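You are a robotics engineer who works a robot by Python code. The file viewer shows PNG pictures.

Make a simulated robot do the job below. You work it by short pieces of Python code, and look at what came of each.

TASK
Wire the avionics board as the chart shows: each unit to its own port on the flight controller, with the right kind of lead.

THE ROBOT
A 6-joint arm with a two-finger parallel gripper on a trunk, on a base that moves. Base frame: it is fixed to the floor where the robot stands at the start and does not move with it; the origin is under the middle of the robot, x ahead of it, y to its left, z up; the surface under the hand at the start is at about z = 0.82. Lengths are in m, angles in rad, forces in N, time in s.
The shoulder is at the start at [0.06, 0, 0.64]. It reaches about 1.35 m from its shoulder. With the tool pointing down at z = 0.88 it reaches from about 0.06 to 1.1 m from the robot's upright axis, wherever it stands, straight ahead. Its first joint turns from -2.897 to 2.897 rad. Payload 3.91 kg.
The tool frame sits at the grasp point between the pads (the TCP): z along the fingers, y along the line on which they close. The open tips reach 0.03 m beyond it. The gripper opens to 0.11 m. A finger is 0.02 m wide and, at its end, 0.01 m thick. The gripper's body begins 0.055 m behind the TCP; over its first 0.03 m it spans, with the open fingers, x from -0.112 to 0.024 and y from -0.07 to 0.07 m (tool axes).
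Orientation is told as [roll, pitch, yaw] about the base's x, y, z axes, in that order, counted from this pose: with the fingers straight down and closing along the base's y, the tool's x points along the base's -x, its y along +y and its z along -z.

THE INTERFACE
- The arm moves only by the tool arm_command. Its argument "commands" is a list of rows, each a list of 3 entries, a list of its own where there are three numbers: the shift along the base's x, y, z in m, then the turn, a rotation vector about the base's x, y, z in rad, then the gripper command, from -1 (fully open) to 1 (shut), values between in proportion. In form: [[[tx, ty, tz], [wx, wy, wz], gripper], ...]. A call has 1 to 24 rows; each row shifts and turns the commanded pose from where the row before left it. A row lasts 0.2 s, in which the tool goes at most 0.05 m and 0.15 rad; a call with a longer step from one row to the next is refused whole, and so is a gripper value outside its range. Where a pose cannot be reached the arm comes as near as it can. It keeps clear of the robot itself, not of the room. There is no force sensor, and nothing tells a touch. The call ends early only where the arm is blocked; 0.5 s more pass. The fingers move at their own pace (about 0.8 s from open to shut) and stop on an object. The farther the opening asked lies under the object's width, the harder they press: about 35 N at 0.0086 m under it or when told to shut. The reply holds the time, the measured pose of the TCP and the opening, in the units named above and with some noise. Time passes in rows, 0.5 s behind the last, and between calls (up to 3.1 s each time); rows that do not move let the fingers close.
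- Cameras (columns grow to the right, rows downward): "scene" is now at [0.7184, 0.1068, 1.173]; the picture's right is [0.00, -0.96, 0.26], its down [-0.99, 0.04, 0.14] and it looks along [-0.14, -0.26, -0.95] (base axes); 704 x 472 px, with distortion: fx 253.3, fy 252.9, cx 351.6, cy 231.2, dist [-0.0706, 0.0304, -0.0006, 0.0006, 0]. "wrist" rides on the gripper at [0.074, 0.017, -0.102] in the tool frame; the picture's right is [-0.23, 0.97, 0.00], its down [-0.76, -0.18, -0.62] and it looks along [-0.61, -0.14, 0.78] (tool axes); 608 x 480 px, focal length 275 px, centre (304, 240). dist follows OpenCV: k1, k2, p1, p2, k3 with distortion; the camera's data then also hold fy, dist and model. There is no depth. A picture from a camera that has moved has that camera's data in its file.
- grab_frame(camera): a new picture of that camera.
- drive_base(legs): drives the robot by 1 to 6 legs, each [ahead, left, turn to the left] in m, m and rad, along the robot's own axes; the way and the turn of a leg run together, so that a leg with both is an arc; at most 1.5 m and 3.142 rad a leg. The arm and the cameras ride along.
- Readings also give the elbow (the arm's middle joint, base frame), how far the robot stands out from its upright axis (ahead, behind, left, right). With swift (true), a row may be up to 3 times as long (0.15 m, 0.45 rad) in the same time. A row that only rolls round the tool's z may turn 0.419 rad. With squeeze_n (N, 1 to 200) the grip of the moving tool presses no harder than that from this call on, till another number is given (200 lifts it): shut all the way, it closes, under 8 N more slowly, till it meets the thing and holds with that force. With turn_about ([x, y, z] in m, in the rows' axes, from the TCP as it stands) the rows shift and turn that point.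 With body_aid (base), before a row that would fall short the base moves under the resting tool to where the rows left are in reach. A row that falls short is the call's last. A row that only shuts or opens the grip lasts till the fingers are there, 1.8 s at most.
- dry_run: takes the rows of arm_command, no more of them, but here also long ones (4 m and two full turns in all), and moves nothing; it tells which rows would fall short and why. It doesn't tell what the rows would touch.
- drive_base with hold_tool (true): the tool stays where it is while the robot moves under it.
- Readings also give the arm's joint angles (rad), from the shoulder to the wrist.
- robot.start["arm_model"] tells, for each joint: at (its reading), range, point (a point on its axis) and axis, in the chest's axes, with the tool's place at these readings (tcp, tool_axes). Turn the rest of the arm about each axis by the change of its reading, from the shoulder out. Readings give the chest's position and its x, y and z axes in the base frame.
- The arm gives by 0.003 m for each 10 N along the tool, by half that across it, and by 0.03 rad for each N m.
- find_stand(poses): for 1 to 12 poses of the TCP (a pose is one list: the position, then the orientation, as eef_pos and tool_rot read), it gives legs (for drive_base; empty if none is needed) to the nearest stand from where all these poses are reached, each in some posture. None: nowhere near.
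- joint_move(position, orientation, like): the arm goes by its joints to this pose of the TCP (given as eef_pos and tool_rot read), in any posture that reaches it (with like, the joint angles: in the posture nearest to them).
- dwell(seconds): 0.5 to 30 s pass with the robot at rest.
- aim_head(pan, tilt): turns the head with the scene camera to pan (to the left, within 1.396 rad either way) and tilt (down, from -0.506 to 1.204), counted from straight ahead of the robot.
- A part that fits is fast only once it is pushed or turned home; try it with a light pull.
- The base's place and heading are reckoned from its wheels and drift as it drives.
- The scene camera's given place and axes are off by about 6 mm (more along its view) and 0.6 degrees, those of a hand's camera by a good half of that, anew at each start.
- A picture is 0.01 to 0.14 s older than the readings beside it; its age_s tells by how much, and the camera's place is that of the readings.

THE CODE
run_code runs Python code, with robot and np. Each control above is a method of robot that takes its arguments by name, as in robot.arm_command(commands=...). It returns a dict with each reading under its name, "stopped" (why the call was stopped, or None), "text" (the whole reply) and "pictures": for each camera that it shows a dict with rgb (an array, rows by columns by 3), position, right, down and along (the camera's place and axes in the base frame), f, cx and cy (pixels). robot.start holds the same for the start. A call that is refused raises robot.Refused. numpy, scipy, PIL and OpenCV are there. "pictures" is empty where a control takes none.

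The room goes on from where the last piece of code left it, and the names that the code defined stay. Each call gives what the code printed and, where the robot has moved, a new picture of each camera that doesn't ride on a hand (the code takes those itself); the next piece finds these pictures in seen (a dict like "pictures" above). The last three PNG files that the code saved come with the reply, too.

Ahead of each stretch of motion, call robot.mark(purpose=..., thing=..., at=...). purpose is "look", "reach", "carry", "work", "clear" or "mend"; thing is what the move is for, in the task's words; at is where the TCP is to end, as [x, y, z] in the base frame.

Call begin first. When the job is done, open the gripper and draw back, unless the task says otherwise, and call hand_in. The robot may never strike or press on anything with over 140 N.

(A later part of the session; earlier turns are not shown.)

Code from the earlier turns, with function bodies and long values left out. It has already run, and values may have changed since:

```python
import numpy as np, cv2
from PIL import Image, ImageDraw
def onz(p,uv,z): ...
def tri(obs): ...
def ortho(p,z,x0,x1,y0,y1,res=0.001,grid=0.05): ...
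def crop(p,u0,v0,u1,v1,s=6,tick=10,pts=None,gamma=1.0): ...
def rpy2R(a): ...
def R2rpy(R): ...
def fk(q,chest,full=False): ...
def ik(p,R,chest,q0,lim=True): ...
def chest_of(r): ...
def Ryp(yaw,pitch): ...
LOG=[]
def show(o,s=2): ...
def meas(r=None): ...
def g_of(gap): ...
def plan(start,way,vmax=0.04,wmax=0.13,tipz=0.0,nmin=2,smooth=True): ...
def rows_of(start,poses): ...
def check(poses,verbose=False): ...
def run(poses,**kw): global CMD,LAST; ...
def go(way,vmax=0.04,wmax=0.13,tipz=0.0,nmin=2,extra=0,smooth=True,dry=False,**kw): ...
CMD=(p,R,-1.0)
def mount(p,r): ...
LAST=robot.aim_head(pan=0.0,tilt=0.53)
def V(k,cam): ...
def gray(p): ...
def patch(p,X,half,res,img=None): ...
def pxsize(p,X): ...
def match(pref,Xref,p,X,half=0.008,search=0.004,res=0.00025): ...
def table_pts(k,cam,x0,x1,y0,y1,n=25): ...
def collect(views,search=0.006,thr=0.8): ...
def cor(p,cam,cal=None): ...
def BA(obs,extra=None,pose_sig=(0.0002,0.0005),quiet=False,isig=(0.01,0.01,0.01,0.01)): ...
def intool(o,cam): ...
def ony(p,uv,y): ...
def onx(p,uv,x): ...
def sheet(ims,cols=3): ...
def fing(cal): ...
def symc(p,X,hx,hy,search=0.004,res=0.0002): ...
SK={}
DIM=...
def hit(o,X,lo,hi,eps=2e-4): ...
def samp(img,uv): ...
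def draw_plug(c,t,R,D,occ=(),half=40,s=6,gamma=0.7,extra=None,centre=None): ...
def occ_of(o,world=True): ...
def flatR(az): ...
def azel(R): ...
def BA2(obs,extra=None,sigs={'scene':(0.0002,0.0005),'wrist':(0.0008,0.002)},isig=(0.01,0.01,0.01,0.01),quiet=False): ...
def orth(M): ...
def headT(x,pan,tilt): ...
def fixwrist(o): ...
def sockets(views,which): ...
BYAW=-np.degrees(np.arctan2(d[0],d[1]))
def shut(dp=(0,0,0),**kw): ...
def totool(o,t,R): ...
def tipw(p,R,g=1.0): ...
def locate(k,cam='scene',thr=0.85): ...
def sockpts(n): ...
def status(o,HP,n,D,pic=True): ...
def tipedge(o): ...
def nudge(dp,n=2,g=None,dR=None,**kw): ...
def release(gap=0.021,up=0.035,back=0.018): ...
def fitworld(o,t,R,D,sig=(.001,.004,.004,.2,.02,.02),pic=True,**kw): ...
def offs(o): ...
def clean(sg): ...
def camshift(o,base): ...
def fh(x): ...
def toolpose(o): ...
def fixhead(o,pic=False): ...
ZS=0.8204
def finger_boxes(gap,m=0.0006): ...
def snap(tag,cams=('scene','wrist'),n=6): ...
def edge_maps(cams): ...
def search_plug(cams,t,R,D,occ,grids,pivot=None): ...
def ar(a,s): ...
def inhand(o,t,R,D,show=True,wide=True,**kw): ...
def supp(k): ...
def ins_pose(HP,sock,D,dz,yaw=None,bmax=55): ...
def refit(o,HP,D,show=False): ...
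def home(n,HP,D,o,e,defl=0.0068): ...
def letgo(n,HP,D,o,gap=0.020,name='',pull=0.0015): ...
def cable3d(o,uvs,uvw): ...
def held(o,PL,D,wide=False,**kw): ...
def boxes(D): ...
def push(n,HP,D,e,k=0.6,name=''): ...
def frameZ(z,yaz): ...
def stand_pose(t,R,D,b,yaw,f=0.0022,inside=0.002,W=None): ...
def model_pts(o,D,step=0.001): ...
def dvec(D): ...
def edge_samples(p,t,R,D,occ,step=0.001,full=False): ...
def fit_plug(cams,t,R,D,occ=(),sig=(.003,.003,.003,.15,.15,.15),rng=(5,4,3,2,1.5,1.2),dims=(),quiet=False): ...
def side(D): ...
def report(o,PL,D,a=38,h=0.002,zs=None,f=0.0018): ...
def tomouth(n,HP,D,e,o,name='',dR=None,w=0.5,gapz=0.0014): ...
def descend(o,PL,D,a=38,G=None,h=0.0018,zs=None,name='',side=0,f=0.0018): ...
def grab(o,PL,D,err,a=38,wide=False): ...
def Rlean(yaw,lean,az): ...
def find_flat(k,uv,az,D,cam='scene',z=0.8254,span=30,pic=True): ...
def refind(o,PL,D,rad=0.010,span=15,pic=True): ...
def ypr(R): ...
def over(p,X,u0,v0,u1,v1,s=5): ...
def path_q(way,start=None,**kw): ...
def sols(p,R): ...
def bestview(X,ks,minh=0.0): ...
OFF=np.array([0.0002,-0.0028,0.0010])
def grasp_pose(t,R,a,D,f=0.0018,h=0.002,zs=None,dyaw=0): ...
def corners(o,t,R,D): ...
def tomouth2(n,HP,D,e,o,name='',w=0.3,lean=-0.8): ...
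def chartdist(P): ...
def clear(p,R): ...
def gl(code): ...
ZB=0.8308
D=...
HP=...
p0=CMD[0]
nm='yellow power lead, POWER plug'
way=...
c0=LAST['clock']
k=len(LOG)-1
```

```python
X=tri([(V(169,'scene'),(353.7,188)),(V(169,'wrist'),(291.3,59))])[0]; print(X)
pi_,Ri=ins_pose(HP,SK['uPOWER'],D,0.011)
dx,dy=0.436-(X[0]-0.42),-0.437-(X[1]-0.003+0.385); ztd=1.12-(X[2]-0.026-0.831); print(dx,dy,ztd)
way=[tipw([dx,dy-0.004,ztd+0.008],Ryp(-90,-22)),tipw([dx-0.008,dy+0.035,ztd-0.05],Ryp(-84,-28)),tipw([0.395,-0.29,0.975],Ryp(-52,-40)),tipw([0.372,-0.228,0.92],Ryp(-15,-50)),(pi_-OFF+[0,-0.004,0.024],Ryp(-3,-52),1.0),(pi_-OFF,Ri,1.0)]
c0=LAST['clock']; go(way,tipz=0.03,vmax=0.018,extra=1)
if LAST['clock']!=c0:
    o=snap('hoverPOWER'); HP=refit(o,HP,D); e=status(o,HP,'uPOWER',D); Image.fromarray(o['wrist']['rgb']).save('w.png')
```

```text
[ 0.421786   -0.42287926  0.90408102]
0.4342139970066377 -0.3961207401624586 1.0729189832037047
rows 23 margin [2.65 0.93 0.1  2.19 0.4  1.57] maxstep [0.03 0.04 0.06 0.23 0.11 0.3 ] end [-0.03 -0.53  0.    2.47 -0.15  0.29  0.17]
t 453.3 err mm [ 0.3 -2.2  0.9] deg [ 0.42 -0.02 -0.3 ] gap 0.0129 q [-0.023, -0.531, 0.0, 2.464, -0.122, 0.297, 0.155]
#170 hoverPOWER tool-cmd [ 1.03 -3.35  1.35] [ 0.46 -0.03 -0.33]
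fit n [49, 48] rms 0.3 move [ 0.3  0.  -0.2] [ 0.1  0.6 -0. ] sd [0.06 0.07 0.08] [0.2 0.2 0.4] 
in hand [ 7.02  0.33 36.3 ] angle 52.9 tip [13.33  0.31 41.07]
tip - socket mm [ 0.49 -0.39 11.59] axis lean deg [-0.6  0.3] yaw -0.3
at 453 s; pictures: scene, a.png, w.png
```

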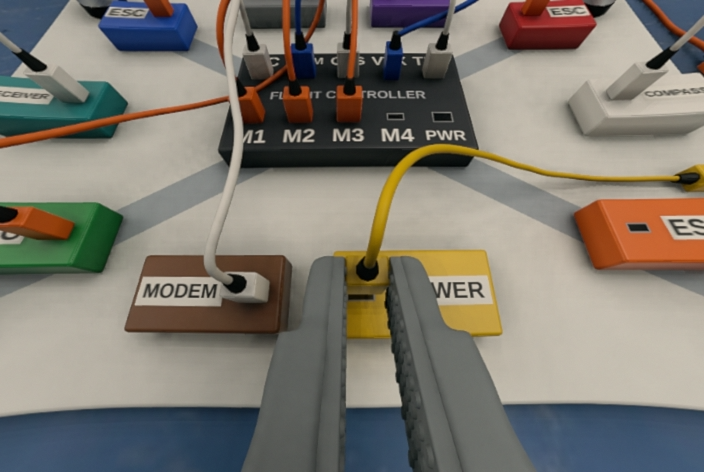

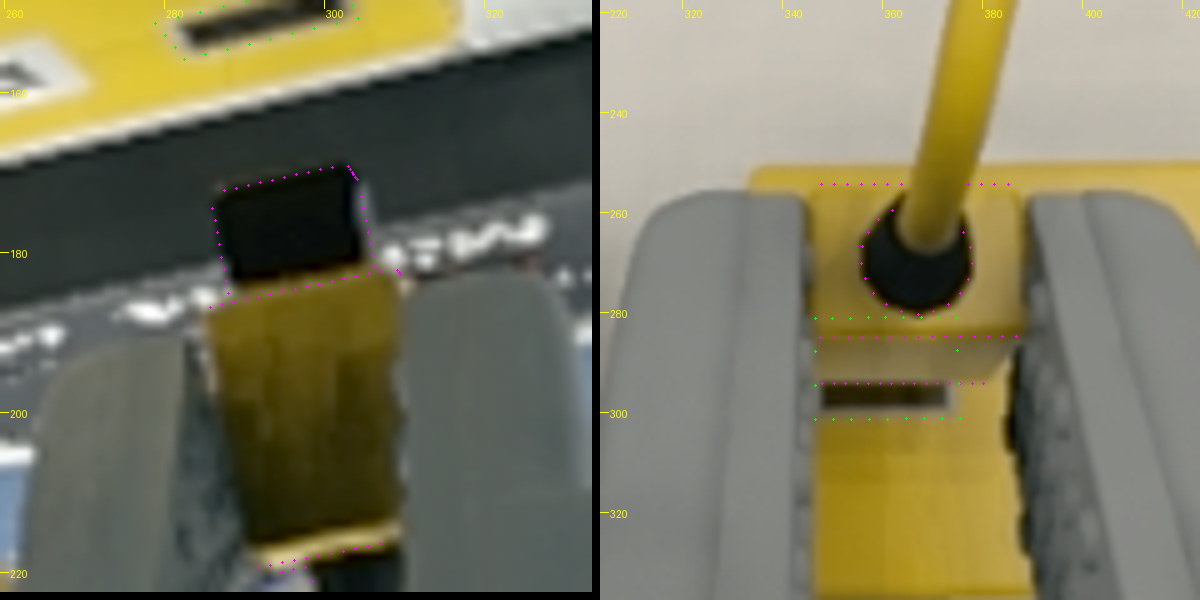

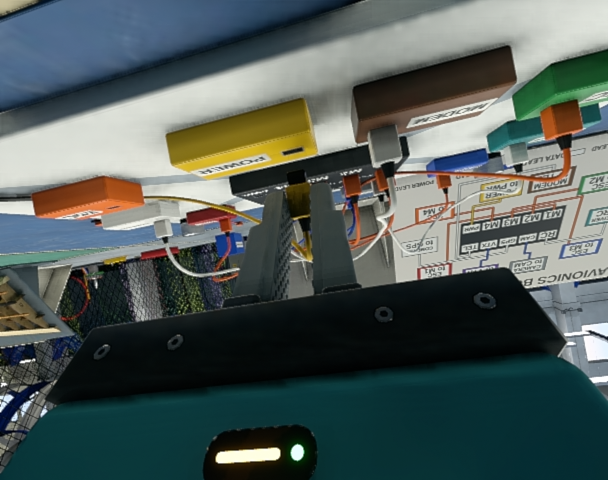

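```python
o,e=tomouth2('uPOWER',HP,D,e,o,name=nm,lean=-0.8)
ok=False
if abs(e[:2]).max()<0.0011 and e[2]>0.0003: o,e,ok=push('uPOWER',HP,D,e,k=0.8,name=nm)
print(ok)
```

```text
dR [0. 0. 0.]
t 454.8 err mm [-0.4 -1.   1.1] deg [ 0.49  0.03 -0.32] gap 0.0129 q [-0.028, -0.525, 0.0, 2.48, -0.147, 0.276, 0.182]
#171 mouthuPOWER tool-cmd [ 0.7  -2.25  0.93] [ 0.48 -0.05 -0.33]
tip - socket mm [-0.07  0.95  1.09] axis lean deg [-0.6  0.3] yaw -0.3
t 455.9 err mm [-0.6 -0.6  3.6] deg [ 0.51 -0.48 -0.33] gap 0.0129 q [-0.021, -0.524, 0.0, 2.491, -0.131, 0.255, 0.164]
#172 enteruPOWER tool-cmd [ 0.26 -2.7   3.85] [ 0.56 -0.58 -0.26]
tip - socket mm [-0.12 -0.19 -2.65] axis lean deg [-0.   0.4] yaw -0.2
t 456.8 err mm [-0.1 -0.9  7.6] deg [ 0.45 -1.28 -0.2 ] gap 0.0129 q [-0.023, -0.522, 0.0, 2.505, -0.162, 0.227, 0.195]
#173 homeuPOWER tool-cmd [-0.09 -2.51  7.76] [ 0.46 -1.31 -0.28]
tip - socket mm [-0.03 -0.07 -7.92] axis lean deg [0.7 0.3] yaw -0.3
True
at 457 s; pictures: scene, a.png
```

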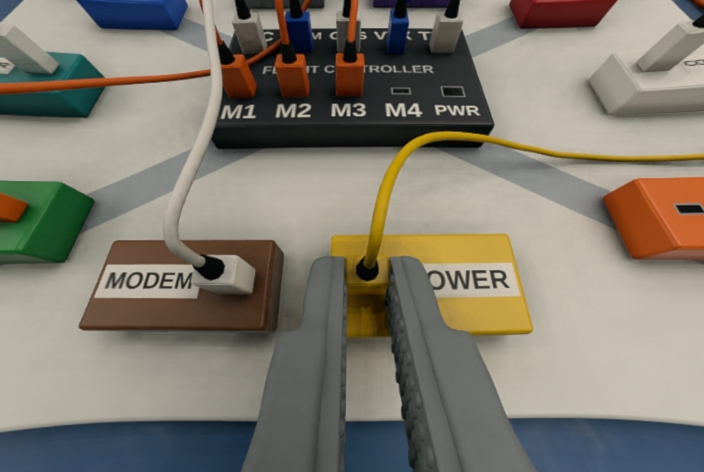

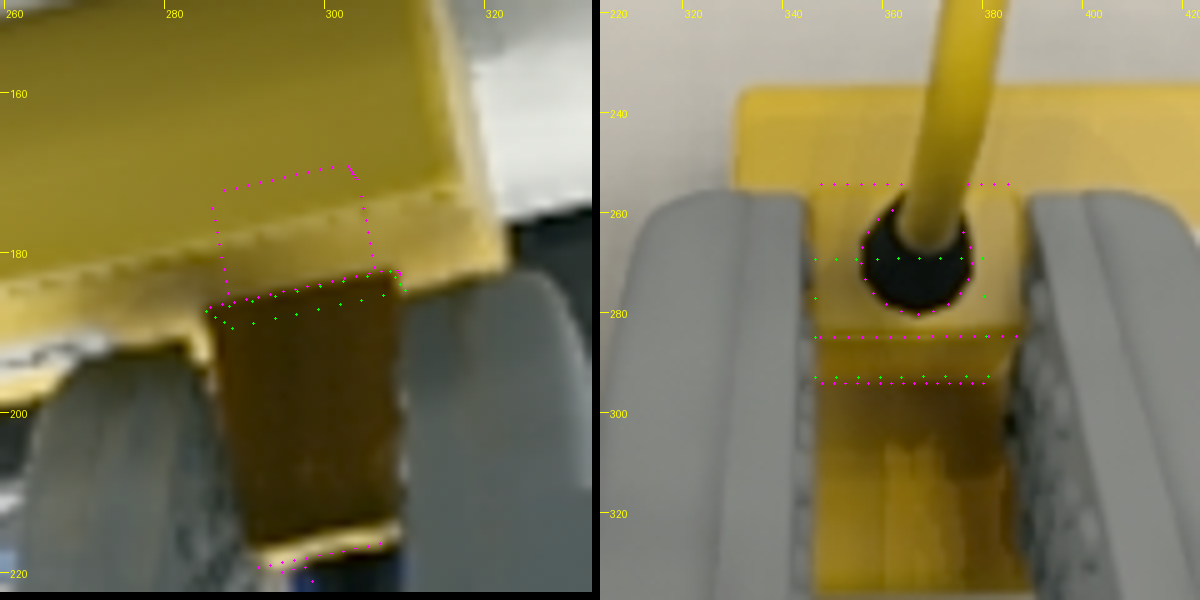

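```python
Xb=onz(V(170,'scene'),[(679,178.5),(640,179.5)],0.8355); print(Xb)
out=letgo('uPOWER',HP,D,o,gap=0.021,name=nm)
if out is not None:
    nm='yellow power lead, PWR plug'; G=g_of(0.022); PL=(np.array([Xb[0][0],Xb[0][1]-0.025,0.8357]),flatR(-90)); pg,Rg=grasp_pose(*PL,31,D,zs=ZB)
    robot.mark(purpose='reach',thing=nm,at=[float(v) for v in pg])
    c0=LAST['clock']; go([out,tipw([0.345,-0.275,0.96],Ryp(28,-28),G),tipw([0.39,-0.39,0.95],Ryp(72,5),G),(pg+[0,0,0.042]-OFF,Rg,G)],tipz=0.03,extra=1)
    if LAST['clock']!=c0:
        o=snap('hoverYb'); PL=refind(o,PL,D,rad=0.008,span=21); Image.fromarray(o['wrist']['rgb']).save('w.png')
```

```text
[[ 0.43333788 -0.40171378  0.8355    ]
 [ 0.43357562 -0.37919055  0.8355    ]]
t 457.4 err mm [-0.3 -1.6  0.1] deg [ 0.39 -0.02 -0.34] gap 0.0129 q [-0.024, -0.518, 0.0, 2.496, -0.148, 0.253, 0.182]
#174 pulluPOWER tool-cmd [ 0.51 -2.55  0.15] [ 0.43 -0.11 -0.32]
tip - socket mm [-0.17 -0.14 -7.79] axis lean deg [-0.5  0.2] yaw -0.3
t 458.0 err mm [-0.8 -1.6  0.3] deg [ 0.42  0.09 -0.41] gap 0.0207 q [-0.024, -0.52, 0.0, 2.494, -0.148, 0.257, 0.182]
rows 20 margin [2.48 0.9  0.07 2.28 0.61 1.42] maxstep [0.09 0.05 0.07 0.24 0.17 0.35] end [ 0.17 -0.07  0.    2.02 -0.59  1.17 -1.51]
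t 462.4 err mm [-0.3 -1.2  1.3] deg [ 0.35 -0.39 -0.21] gap 0.0207 q [0.182, -0.082, 0.0, 2.018, -0.578, 1.164, -1.517]
#175 hoverYb tool-cmd [ 0.92 -2.69  0.9 ] [ 0.33 -0.46 -0.18]
fit n [52, 114] rms 0.34 move [ 1.1  0.4 -0.6] [-0.7 -2.   1.2] sd [0.1  0.06 0.09] [0.2 0.3 0.6] 
plug [ 431.4 -422.3  836.8] [-93.7  -2.   -1.2]
at 462 s; pictures: scene, a.png, w.png
```

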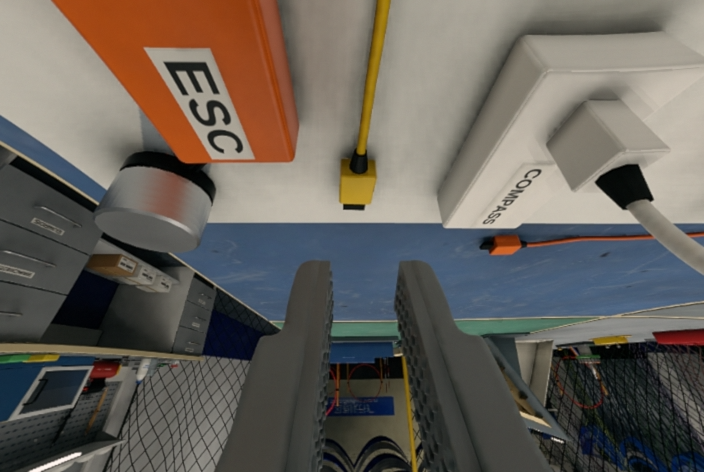

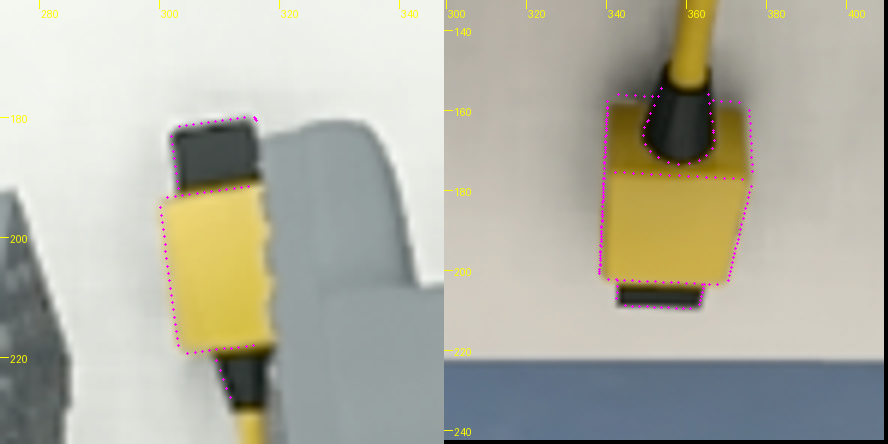

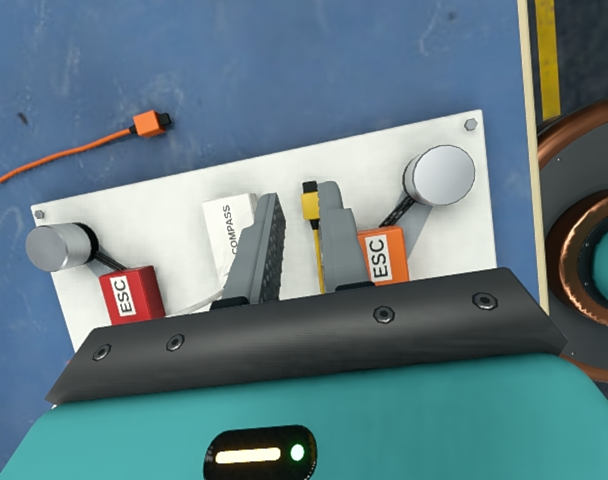

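```python
A_=33.5; PL=(np.array([PL[0][0],PL[0][1],0.836]),flatR(azel(PL[1])[0]))
o,PL,err=descend(o,PL,D,a=A_,h=0.002,zs=ZB,name=nm,f=0.002)
if np.abs(err).max()<0.003: o,HP=grab(o,PL,D,err)
```

```text
rows 5 margin [2.68 1.38 0.5  2.21 0.84 1.48] maxstep [0.01 0.01 0.01 0.02 0.01 0.05] end [ 0.15 -0.04  0.    2.07 -0.65  1.15 -1.36]
t 463.9 err mm [-0.  -0.8  1.3] deg [ 0.08 -0.24 -0.03] gap 0.0208 q [0.154, -0.045, 0.0, 2.07, -0.646, 1.148, -1.367]
#176 down tool-cmd [ 2.03 -2.17  1.18] [ 0.05 -0.23 -0.07]
fit n [120, 103] rms 0.33 move [ 1.3 -0.1  0.1] [-0.  -0.2  0.1] sd [0.05 0.06 0.06] [0.2 0.2 0.4] 
plug [ 431.4 -422.4  837.3] [-93.7  -0.2  -0.1]
c1: s -1.1 depth 9.3 side -1.2 | c2 behind front 2.8 | z of c1 833.0
off [1.5 0.7 0.2] yaw off -0.1
t 464.7 err mm [ 0.6 -1.4  0.7] deg [ 0.14 -0.15 -0.09] gap 0.0127 q [0.154, -0.047, 0.0, 2.072, -0.646, 1.148, -1.368]
#177 shut tool-cmd [ 2.1  -2.03  1.14] [ 0.09 -0.17 -0.08]
expected angle 56.4 [ 8.3  0.  35.8]
fit n [58, 52] rms 0.31 move [ 0.2  0.3 -0. ] [1.  0.  0.4] sd [0.04 0.07 0.07] [0.2 0.2 0.5] 
in hand [ 8.92  0.26 35.43] angle 57.4 side tilt -1.0 twist 0.4 tip [15.58  0.12 39.68]
c1: s -1.0 depth 9.6 side -0.2 | c2 behind front 2.5 | z of c1 832.9
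at 465 s; pictures: scene, a.png
```

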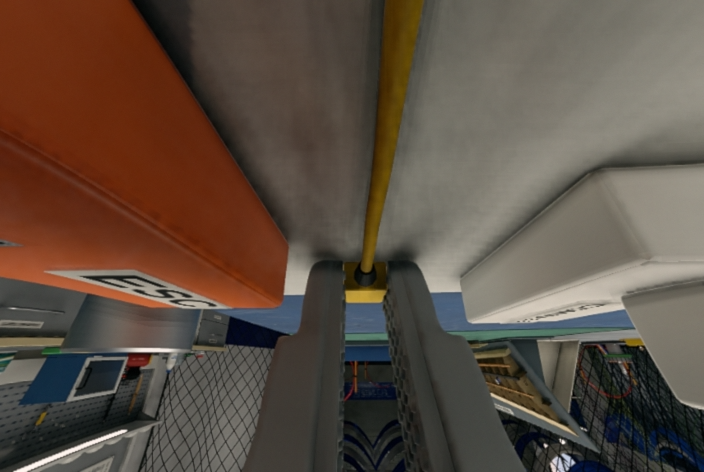

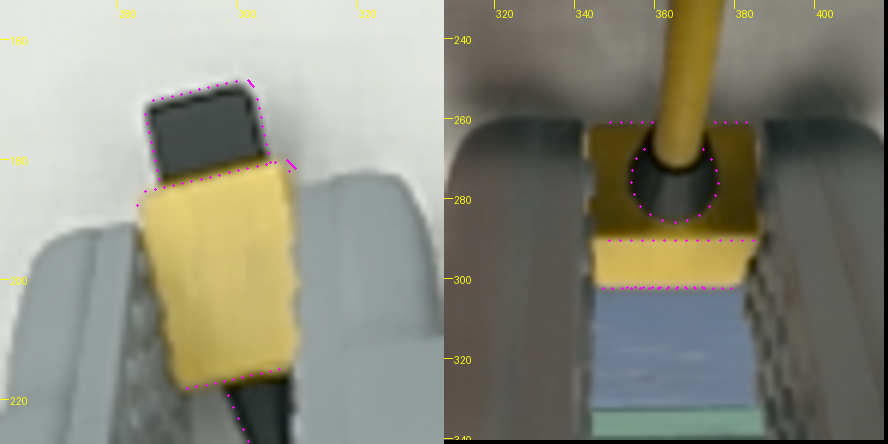

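```python
pi_,Ri=ins_pose(HP,SK['PWR'],D,0.013,bmax=56.5); p0=CMD[0]
way=[(p0+[0,0.002,0.032],CMD[1],1.0),tipw([0.42,-0.395,0.945],Ryp(74,6)),tipw([0.40,-0.335,1.0],Ryp(36,-30)),tipw([0.42,-0.275,0.965],Ryp(5,-51)),(pi_-OFF+[-0.016,-0.003,0.032],Ryp(BYAW,-56),1.0),(pi_-OFF,Ri,1.0)]
robot.mark(purpose='carry',thing=nm,at=[float(v) for v in ins_pose(HP,SK['PWR'],D,0)[0]])
c0=LAST['clock']; go(way,tipz=0.03,vmax=0.028,extra=1)
if LAST['clock']!=c0:
    o=snap('hoverPWR'); HP=refit(o,HP,D); e=status(o,HP,'PWR',D); Image.fromarray(o['wrist']['rgb']).save('w.png')
```

```text
rows 24 margin [2.39 1.04 0.21 2.22 0.62 1.42] maxstep [0.07 0.04 0.06 0.13 0.16 0.13] end [ 0.13 -0.32  0.    2.36  0.62  0.15 -0.67]
t 469.8 err mm [0.3 0.7 0.7] deg [ 0.16  0.12 -0.2 ] gap 0.0127 q [0.126, -0.321, 0.0, 2.358, 0.6, 0.147, -0.648]
#178 hoverPWR tool-cmd [ 1.69 -1.07  0.64] [ 0.17  0.05 -0.24]
fit n [57, 57] rms 0.33 move [-0.1 -0.1 -0.2] [-0.   0.3  0.1] sd [0.05 0.08 0.07] [0.2 0.2 0.4] 
in hand [ 8.68  0.11 35.34] angle 57.8 tip [15.37 -0.02 39.55]
tip - socket mm [ 1.43  1.55 12.86] axis lean deg [-1.3 -0.8] yaw -0.7
at 470 s; pictures: scene, a.png, w.png
```

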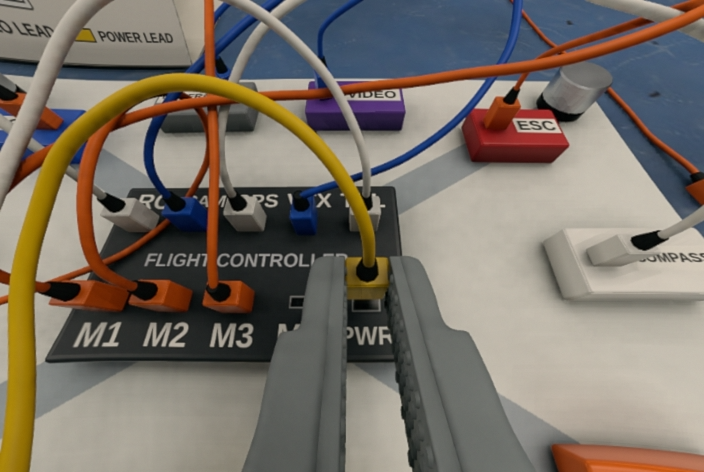

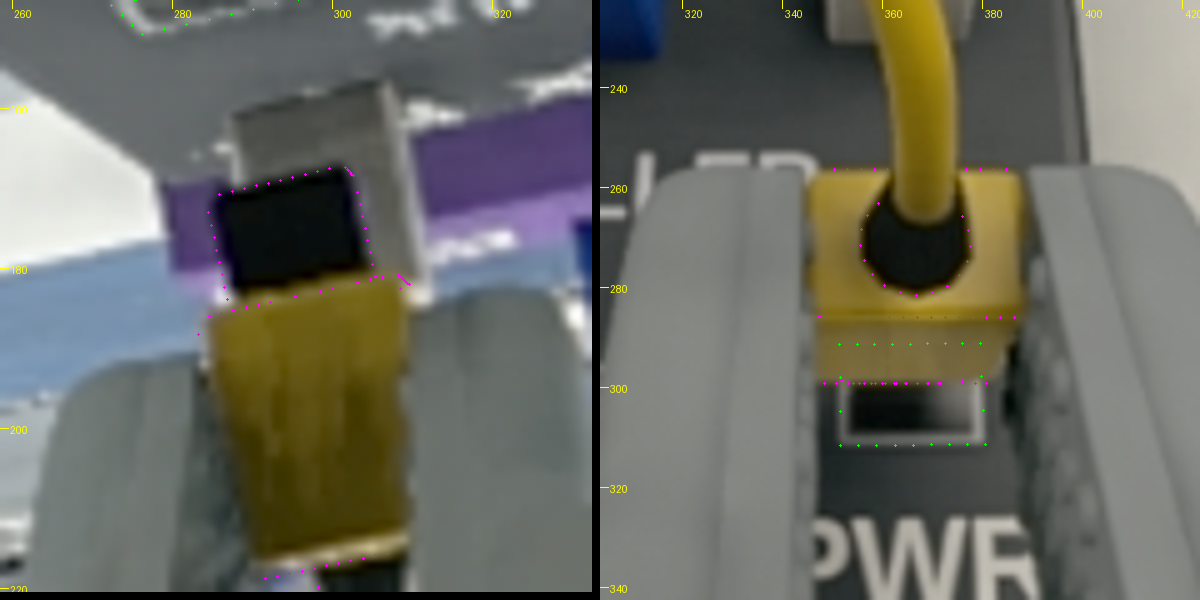

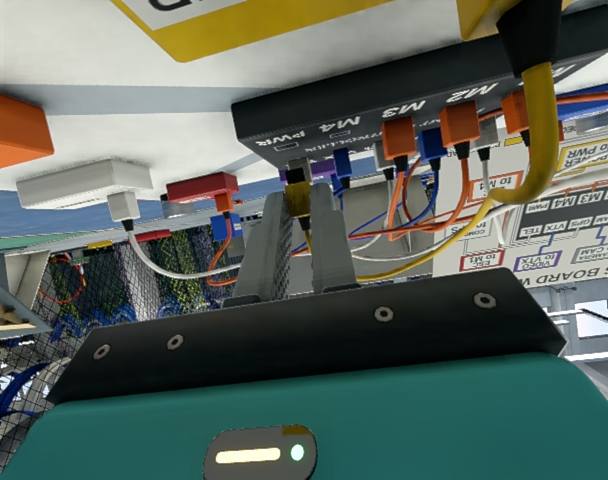

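```python
o,e=tomouth('PWR',HP,D,e,o,name=nm,w=0.45)
ok=False
if abs(e[:2]).max()<0.0011 and e[2]>0.0003: o,e,ok=push('PWR',HP,D,e,k=0.8,name=nm)
print(ok,cor(o['wrist'],'wrist')['position'])
```

```text
t 471.0 err mm [ 1.1 -0.7 -0.9] deg [ 0.19  0.17 -0.15] gap 0.0127 q [0.133, -0.312, 0.0, 2.375, 0.738, 0.133, -0.789]
#179 mouthPWR tool-cmd [ 1.4  -2.57  0.07] [ 0.2   0.17 -0.22]
tip - socket mm [ 0.31 -0.69  0.62] axis lean deg [-1.5 -0.7] yaw -0.7
t 472.0 err mm [ 1.2 -1.   2.3] deg [ 0.06 -0.28 -0.34] gap 0.0127 q [0.129, -0.311, 0.0, 2.384, 0.822, 0.117, -0.871]
#180 enterPWR tool-cmd [ 1.31 -2.31  2.97] [ 0.12 -0.3  -0.31]
tip - socket mm [ 0.25  0.02 -2.7 ] axis lean deg [-1.  -0.8] yaw -0.8
t 472.9 err mm [-0.2 -1.1  8.2] deg [-0.02 -0.85 -0.44] gap 0.0127 q [0.127, -0.307, 0.0, 2.396, 0.981, 0.096, -1.031]
#181 homePWR tool-cmd [ 0.86 -2.22  7.87] [ 0.03 -0.86 -0.47]
tip - socket mm [ 0.14  0.   -7.88] axis lean deg [-0.4 -0.9] yaw -1.0
True [ 0.32016685 -0.23054776  0.86738311]
at 473 s; pictures: scene, a.png
```

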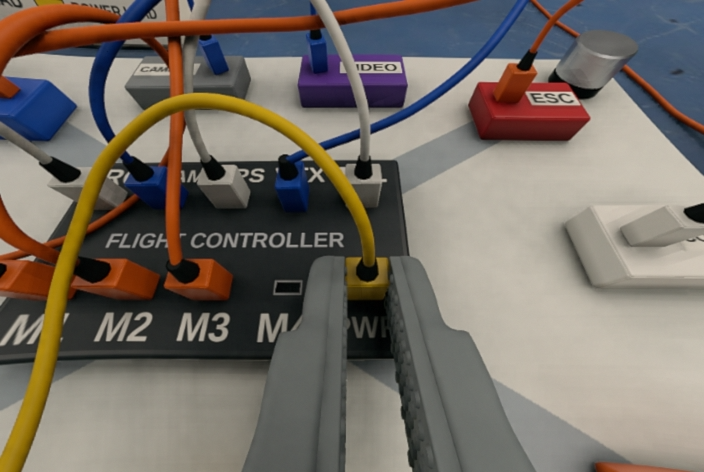

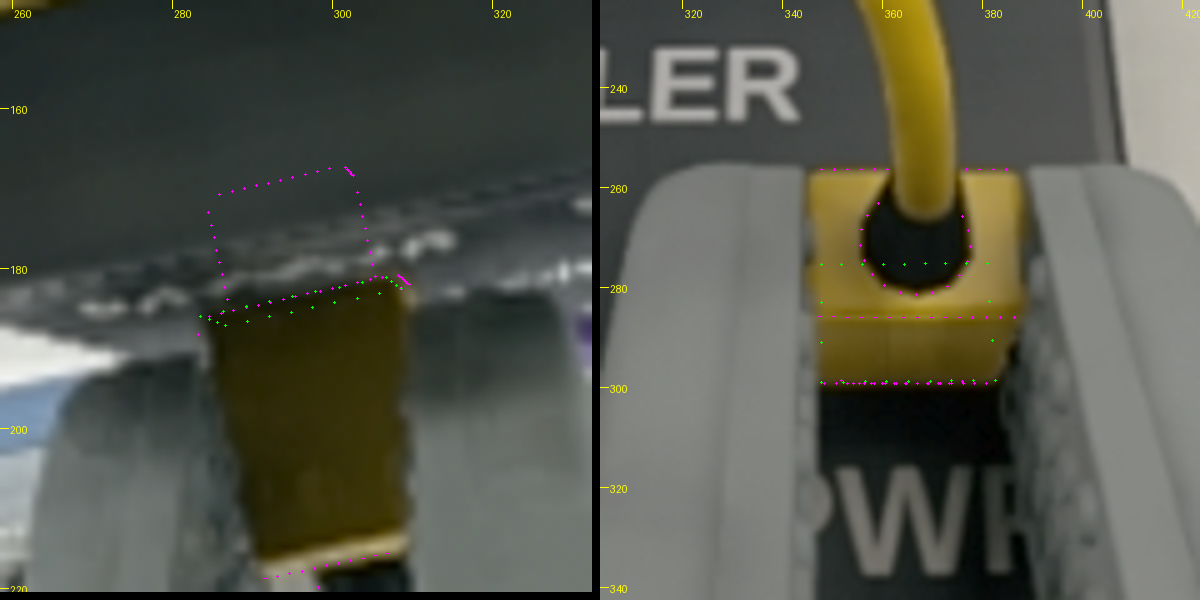

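```python
out=letgo('PWR',HP,D,o,gap=0.020,name=nm)
if out is not None:
    D=DIM['motor']; G=g_of(0.024)
    PL=find_flat(175,(151,124),178,D,cam='wrist',span=15); PL=(PL[0],flatR(azel(PL[1])[0])); pg,Rg=grasp_pose(*PL,36,D); nm='orange motor lead for the orange ESC'
    robot.mark(purpose='reach',thing=nm,at=[float(v) for v in pg])
    c0=LAST['clock']
    go([out,tipw([0.42,-0.30,0.945],Ryp(0,-50),G),tipw([0.42,-0.45,0.97],Ryp(0,-24),G),tipw([0.50,-0.505,0.93],Ryp(-2,15),G),(pg+[0,0,0.038]-OFF,Rg,G)],tipz=0.03,extra=1)
    if LAST['clock']!=c0:
        o=snap('hoverD'); PL=refind(o,PL,D,rad=0.006,span=9); Image.fromarray(o['wrist']['rgb']).save('w.png')
```

```text
t 473.9 err mm [ 0.2 -1.2  0.3] deg [ 0.1   0.12 -0.18] gap 0.0127 q [0.129, -0.309, 0.0, 2.389, 0.843, 0.113, -0.894]
#182 pullPWR tool-cmd [ 1.32 -2.33  0.04] [ 0.11  0.02 -0.27]
tip - socket mm [ 0.07  0.02 -7.73] axis lean deg [-1.3 -0.8] yaw -0.8
t 474.4 err mm [-2.1 -0.7 -0.4] deg [ 0.1   0.12 -0.3 ] gap 0.0195 q [0.129, -0.309, 0.0, 2.389, 0.834, 0.115, -0.885]
fit n [122] rms 0.31 move [-0.2  0.2  0.3] [-1.3  0.2  0.1] sd [0.29 0.15 0.2 ] [0.4 0.5 0.5] 
found [ 535.4 -499.   825.2] [-177.3    0.2   -0.1] 0.79
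rows 18 margin [2.32 1.05 0.18 2.03 0.14 2.12] maxstep [0.09 0.08 0.08 0.23 0.15 0.22] end [ 0.36  0.42  0.    1.43 -0.24  1.87 -0.4 ]
t 479.1 err mm [-0.  -1.8  1.4] deg [-0.37  0.02 -0.43] gap 0.024 q [0.365, 0.408, 0.0, 1.438, -0.244, 1.869, -0.398]
#183 hoverD tool-cmd [ 0.66 -3.53  1.9 ] [-0.34 -0.09 -0.38]
fit n [117, 104] rms 0.31 move [ 0.2 -0.3  0.1] [ 0.2 -1.2  0. ] sd [0.08 0.06 0.07] [0.2 0.3 0.5] 
plug [ 535.7 -499.   825.4] [-177.1   -1.2   -0. ]
at 479 s; pictures: scene, b.png, a.png, w.png
```

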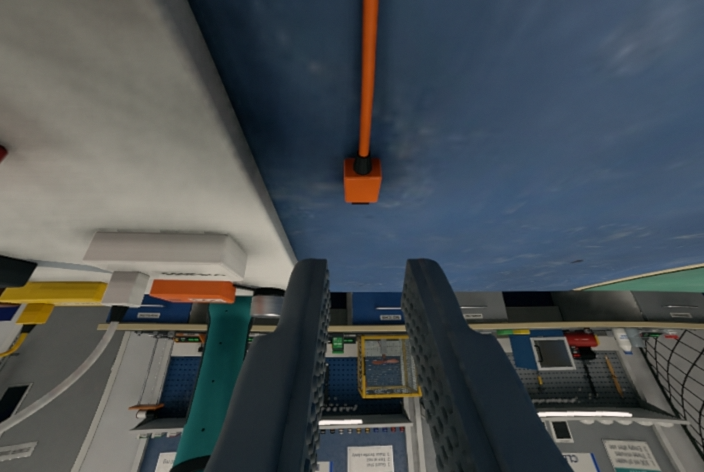

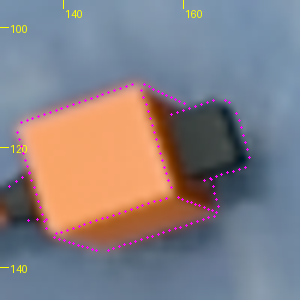

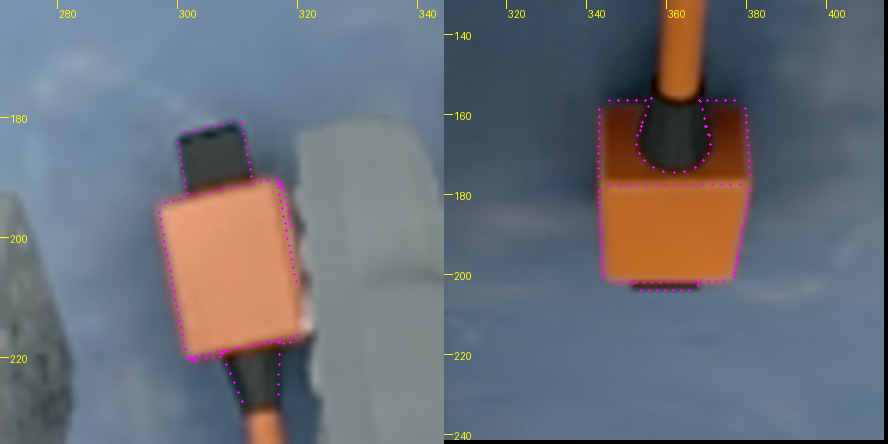

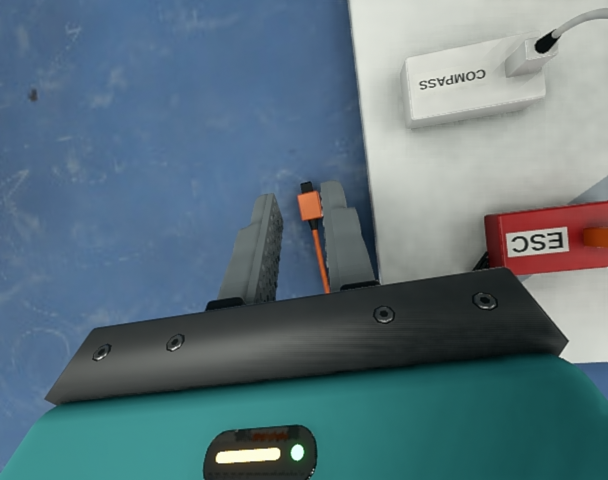

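```python
PL=(PL[0],flatR(azel(PL[1])[0]))
o,PL,err=descend(o,PL,D,a=36,name=nm,f=0.002,h=0.002)
if np.abs(err).max()<0.003: o,HP=grab(o,PL,D,err)
```

```text
rows 4 margin [2.5  1.63 1.08 2.62 0.14 2.6 ] maxstep [0.01 0.01 0.02 0.   0.02 0.  ] end [ 0.36  0.43  0.    1.49 -0.24  1.81 -0.39]
t 480.6 err mm [-0.  -1.8  0.9] deg [-0.37  0.02 -0.63] gap 0.024 q [0.363, 0.424, 0.0, 1.487, -0.241, 1.808, -0.382]
#184 down tool-cmd [ 0.84 -3.02  1.72] [-0.33 -0.07 -0.6 ]
fit n [124, 94] rms 0.34 move [0.  0.1 0.1] [-0.3  0.7 -2.1] sd [0.07 0.05 0.06] [0.2 0.3 0.4] 
plug [ 535.6 -498.9  825.4] [-177.4    0.8    2.1]
c1: s -0.4 depth 6.9 side 0.2 | c2 behind front 2.4 | z of c1 823.1
off [0.5 0.1 0.7] yaw off -0.3
t 481.1 err mm [-0.1 -1.6  1.4] deg [-0.14 -0.08 -0.28] gap 0.0127 q [0.361, 0.422, 0.0, 1.487, -0.244, 1.808, -0.389]
#185 shut tool-cmd [ 0.68 -2.82  2.18] [-0.28 -0.02 -0.09]
expected angle 54.8 [ 6.1  0.  38.5]
fit n [52, 41] rms 0.26 move [ 0.2  0.4 -0.2] [ 0.3 -0.8 -0.5] sd [0.06 0.08 0.07] [0.2 0.3 0.5] 
in hand [ 6.66  0.36 37.91] angle 54.0 side tilt -0.3 twist -0.5 tip [13.05  0.32 42.55]
c1: s -0.3 depth 7.4 side -0.1 | c2 behind front 2.5 | z of c1 823.6
at 481 s; pictures: scene, a.png
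```

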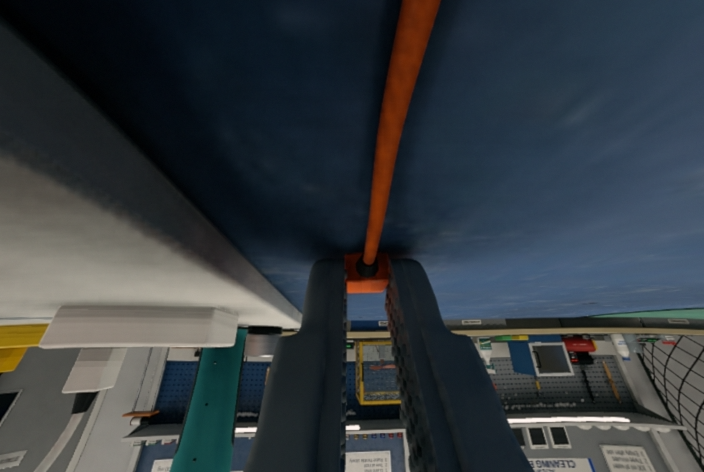

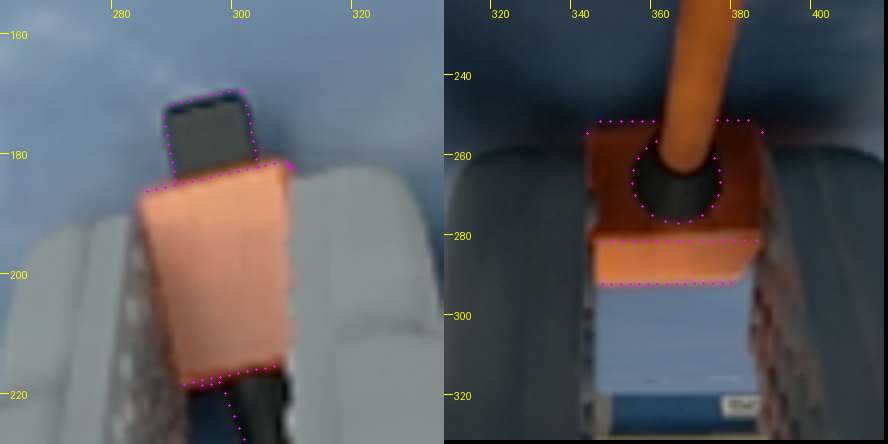

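```python
p0=CMD[0]; nm='orange motor lead, orange ESC plug'
way=[(p0+[0.001,-0.002,0.026],Ryp(2,34),1.0),tipw([0.57,-0.52,0.94],Ryp(0,10)),tipw([0.60,-0.555,1.08],Ryp(-12,-15)),tipw([0.545,-0.585,1.185],Ryp(-48,-24)),tipw([0.43,-0.59,1.195],Ryp(-90,-24))]
robot.mark(purpose='carry',thing=nm,at=[float(v) for v in ins_pose(HP,SK['uORANGE'],D,0)[0]])
c0=LAST['clock']; go(way,tipz=0.03,vmax=0.026,wmax=0.11,extra=1)
if LAST['clock']!=c0:
    o=snap('hangD',n=1); Image.fromarray(o['wrist']['rgb']).save('w.png')
```

```text
rows 26 margin [2.35 1.51 1.08 2.5  0.19 1.99] maxstep [0.02 0.03 0.03 0.04 0.06 0.11] end [ 0.52  0.04  0.    1.27 -0.36  1.6   1.01]
t 487.1 err mm [-0.9 -1.6  0.8] deg [-0.06  0.16 -0.43] gap 0.0127 q [0.52, 0.045, 0.0, 1.271, -0.365, 1.609, 1.011]
#186 hangD tool-cmd [ 0.63 -2.49  0.79] [-0.05  0.14 -0.38]
at 487 s; pictures: scene, w.png
```

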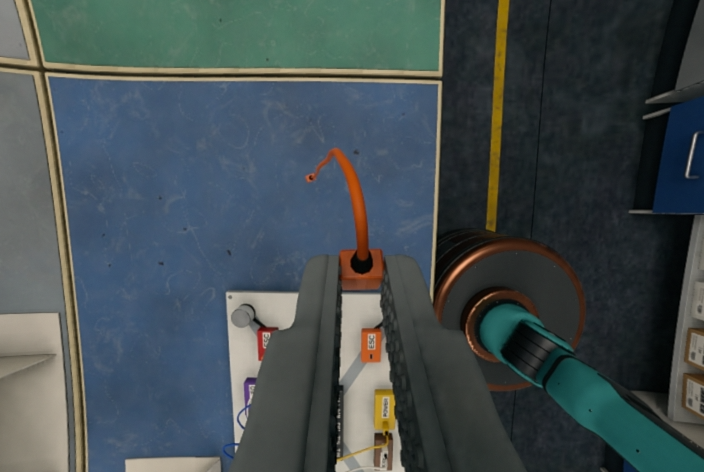

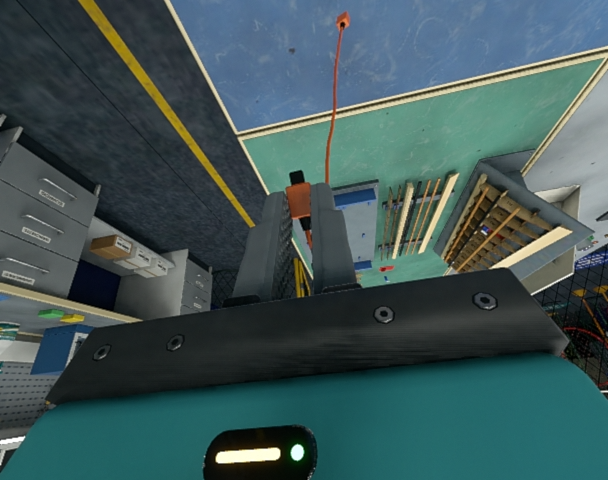

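```python
print(tri([(V(186,'scene'),(311,178)),(V(186,'wrist'),(343,21))]))
o=snap('hangDb',n=1); k=len(LOG)-1
sheet([crop(V(k,'scene'),300,120,390,220,s=7),crop(V(k,'wrist'),260,0,360,100,s=7)],2).save('a.png')
```

```text
(array([ 0.49363721, -0.65835598,  0.89012483]), [array([-1.72, -0.16]), array([-2.11,  0.25])])
#187 hangDb tool-cmd [ 0.78 -2.6   0.88] [-0.06  0.15 -0.31]
at 491 s; pictures: a.png
```

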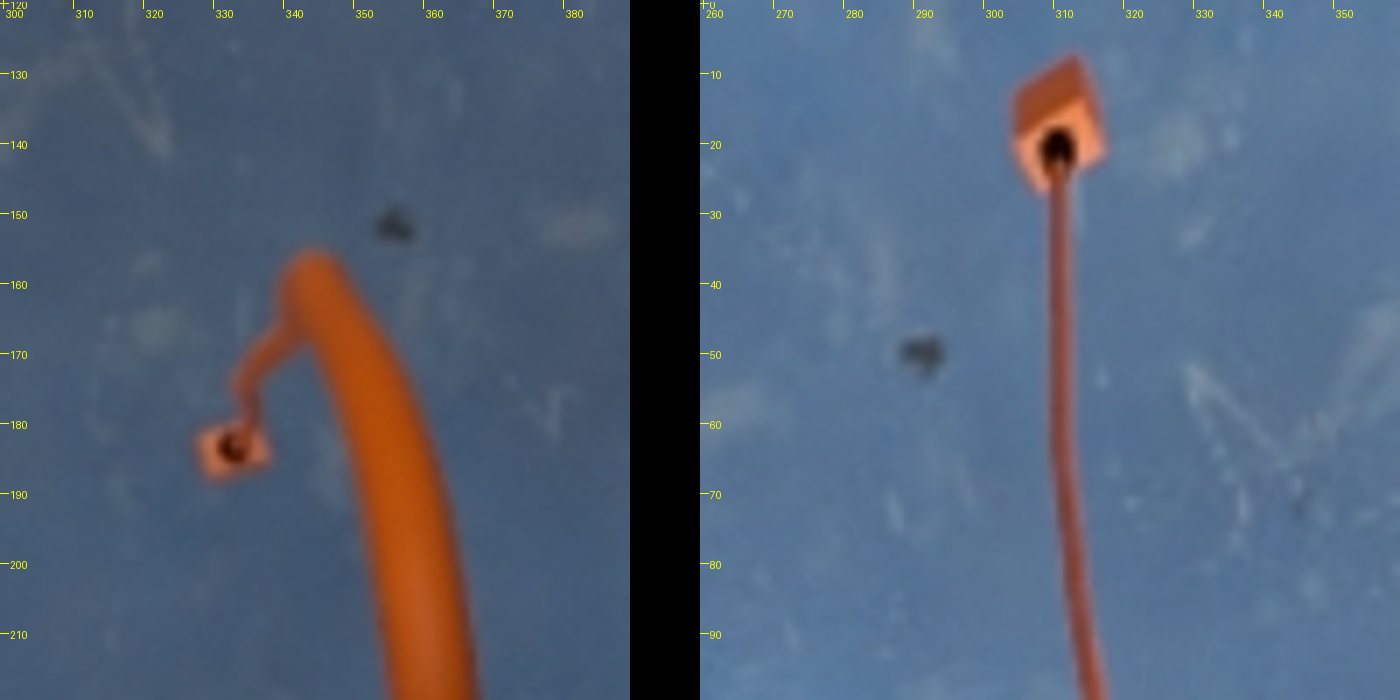

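```python
X=tri([(V(187,'scene'),(333,183.7)),(V(187,'wrist'),(310.8,20.3))])[0]; print(X)
pi_,Ri=ins_pose(HP,SK['uORANGE'],D,0.011)
ztd=1.195-(X[2]-0.026-ZS); print(ztd)
way=[tipw([0.425,-0.587,ztd+0.008],Ryp(-90,-24)),tipw([0.412,-0.545,ztd-0.06],Ryp(-86,-29)),tipw([0.40,-0.46,1.0],Ryp(-58,-41)),tipw([0.393,-0.378,0.93],Ryp(-18,-51)),(pi_-OFF+[0,-0.004,0.026],Ryp(-3,-53),1.0),(pi_-OFF,Ri,1.0)]
c0=LAST['clock']; go(way,tipz=0.03,vmax=0.021,extra=1)
if LAST['clock']!=c0:
    o=snap('hoverORANGE'); HP=refit(o,HP,D); e=status(o,HP,'uORANGE',D); Image.fromarray(o['wrist']['rgb']).save('w.png')
```

```text
[ 0.45783567 -0.64970443  0.88667763]
1.1547223687184542
rows 23 margin [2.34 1.03 0.15 1.91 0.4  1.84] maxstep [0.03 0.04 0.07 0.34 0.11 0.41] end [ 0.43 -0.42  0.    2.42  0.95  0.4  -1.16]
t 498.0 err mm [ 0.2 -0.3 -0.3] deg [ 0.44 -0.05 -0.29] gap 0.0127 q [0.44, -0.417, 0.0, 2.412, 0.956, 0.412, -1.159]
#188 hoverORANGE tool-cmd [ 1.56 -2.88  0.15] [ 0.44 -0.03 -0.4 ]
fit n [46, 49] rms 0.33 move [ 0.2  0.  -0.2] [-0.   0.1 -0.1] sd [0.07 0.08 0.07] [0.2 0.3 0.5] 
in hand [ 6.6   0.41 37.57] angle 54.0 tip [13.    0.37 42.21]
tip - socket mm [ 1.13  0.04 10.41] axis lean deg [-0.   0.1] yaw 0.2
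at 498 s; pictures: scene, a.png, w.png
```

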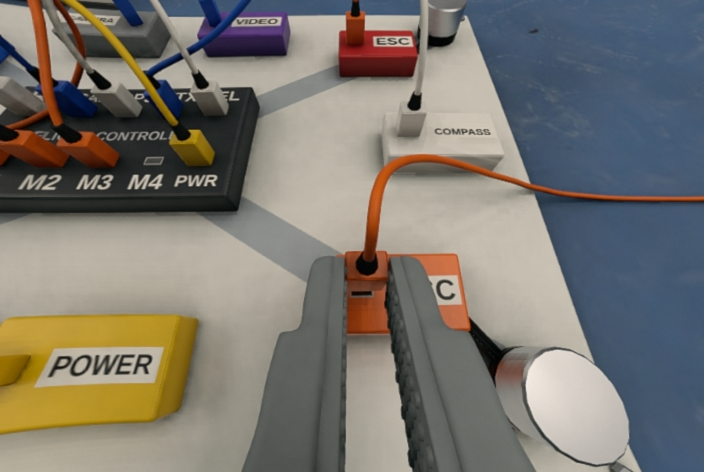

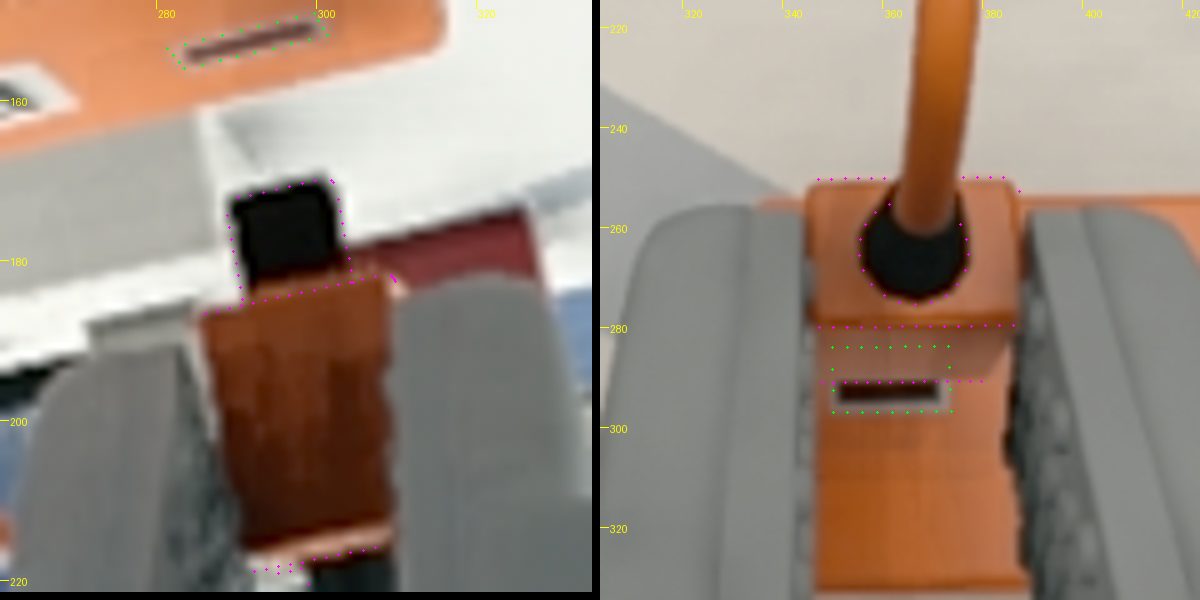

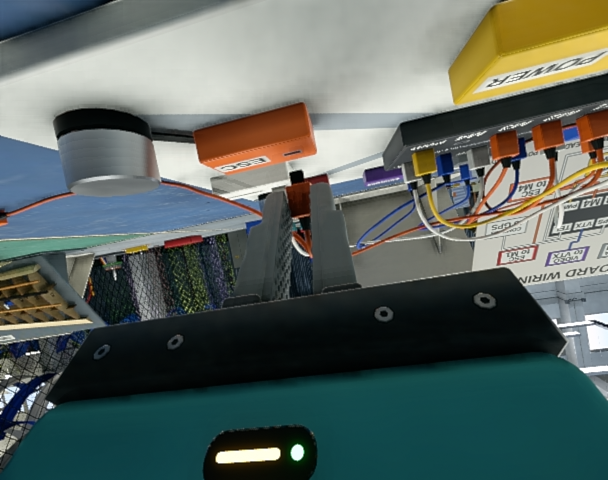

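```python
o,e=tomouth('uORANGE',HP,D,e,o,name=nm,w=0.3)
ok=False
if abs(e[:2]).max()<0.0011 and e[2]>0.0003: o,e,ok=push('uORANGE',HP,D,e,k=0.8,name=nm)
print(ok); print(onz(V(188,'wrist'),[(5,215),(30,205)],0.8245),onz(V(188,'scene'),[(700,199),(620,198)],0.8225))
```

```text
t 499.1 err mm [ 0.3 -1.7  0.6] deg [ 0.37 -0.05 -0.27] gap 0.0127 q [0.442, -0.412, 0.0, 2.426, 0.995, 0.401, -1.203]
#189 mouthuORANGE tool-cmd [ 1.8  -2.97  0.51] [ 0.4  -0.05 -0.38]
tip - socket mm [ 0.66 -0.12  1.51] axis lean deg [-0.   0.1] yaw 0.2
t 500.0 err mm [ 1.5 -2.1  2.8] deg [ 0.35 -0.68 -0.33] gap 0.0127 q [0.442, -0.41, 0.0, 2.438, 1.047, 0.391, -1.255]
#190 enteruORANGE tool-cmd [ 1.85 -2.65  3.16] [ 0.41 -0.67 -0.44]
tip - socket mm [ 0.57  0.28 -2.86] axis lean deg [0.6 0.1] yaw 0.2
t 500.9 err mm [ 0.4 -1.1  7.7] deg [ 0.2  -1.36 -0.46] gap 0.0127 q [0.443, -0.408, 0.0, 2.452, 1.112, 0.379, -1.321]
#191 homeuORANGE tool-cmd [ 0.78 -2.29  7.88] [ 0.21 -1.38 -0.45]
tip - socket mm [-0.07  0.5  -7.78] axis lean deg [ 1.3 -0.1] yaw 0.1
True
[[ 0.46361419 -0.64241927  0.8245    ]
 [ 0.45301776 -0.59717392  0.8245    ]] [[ 0.45402935 -0.57043608  0.8225    ]
 [ 0.45663434 -0.52195907  0.8225    ]]
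at 501 s; pictures: scene, a.png
```

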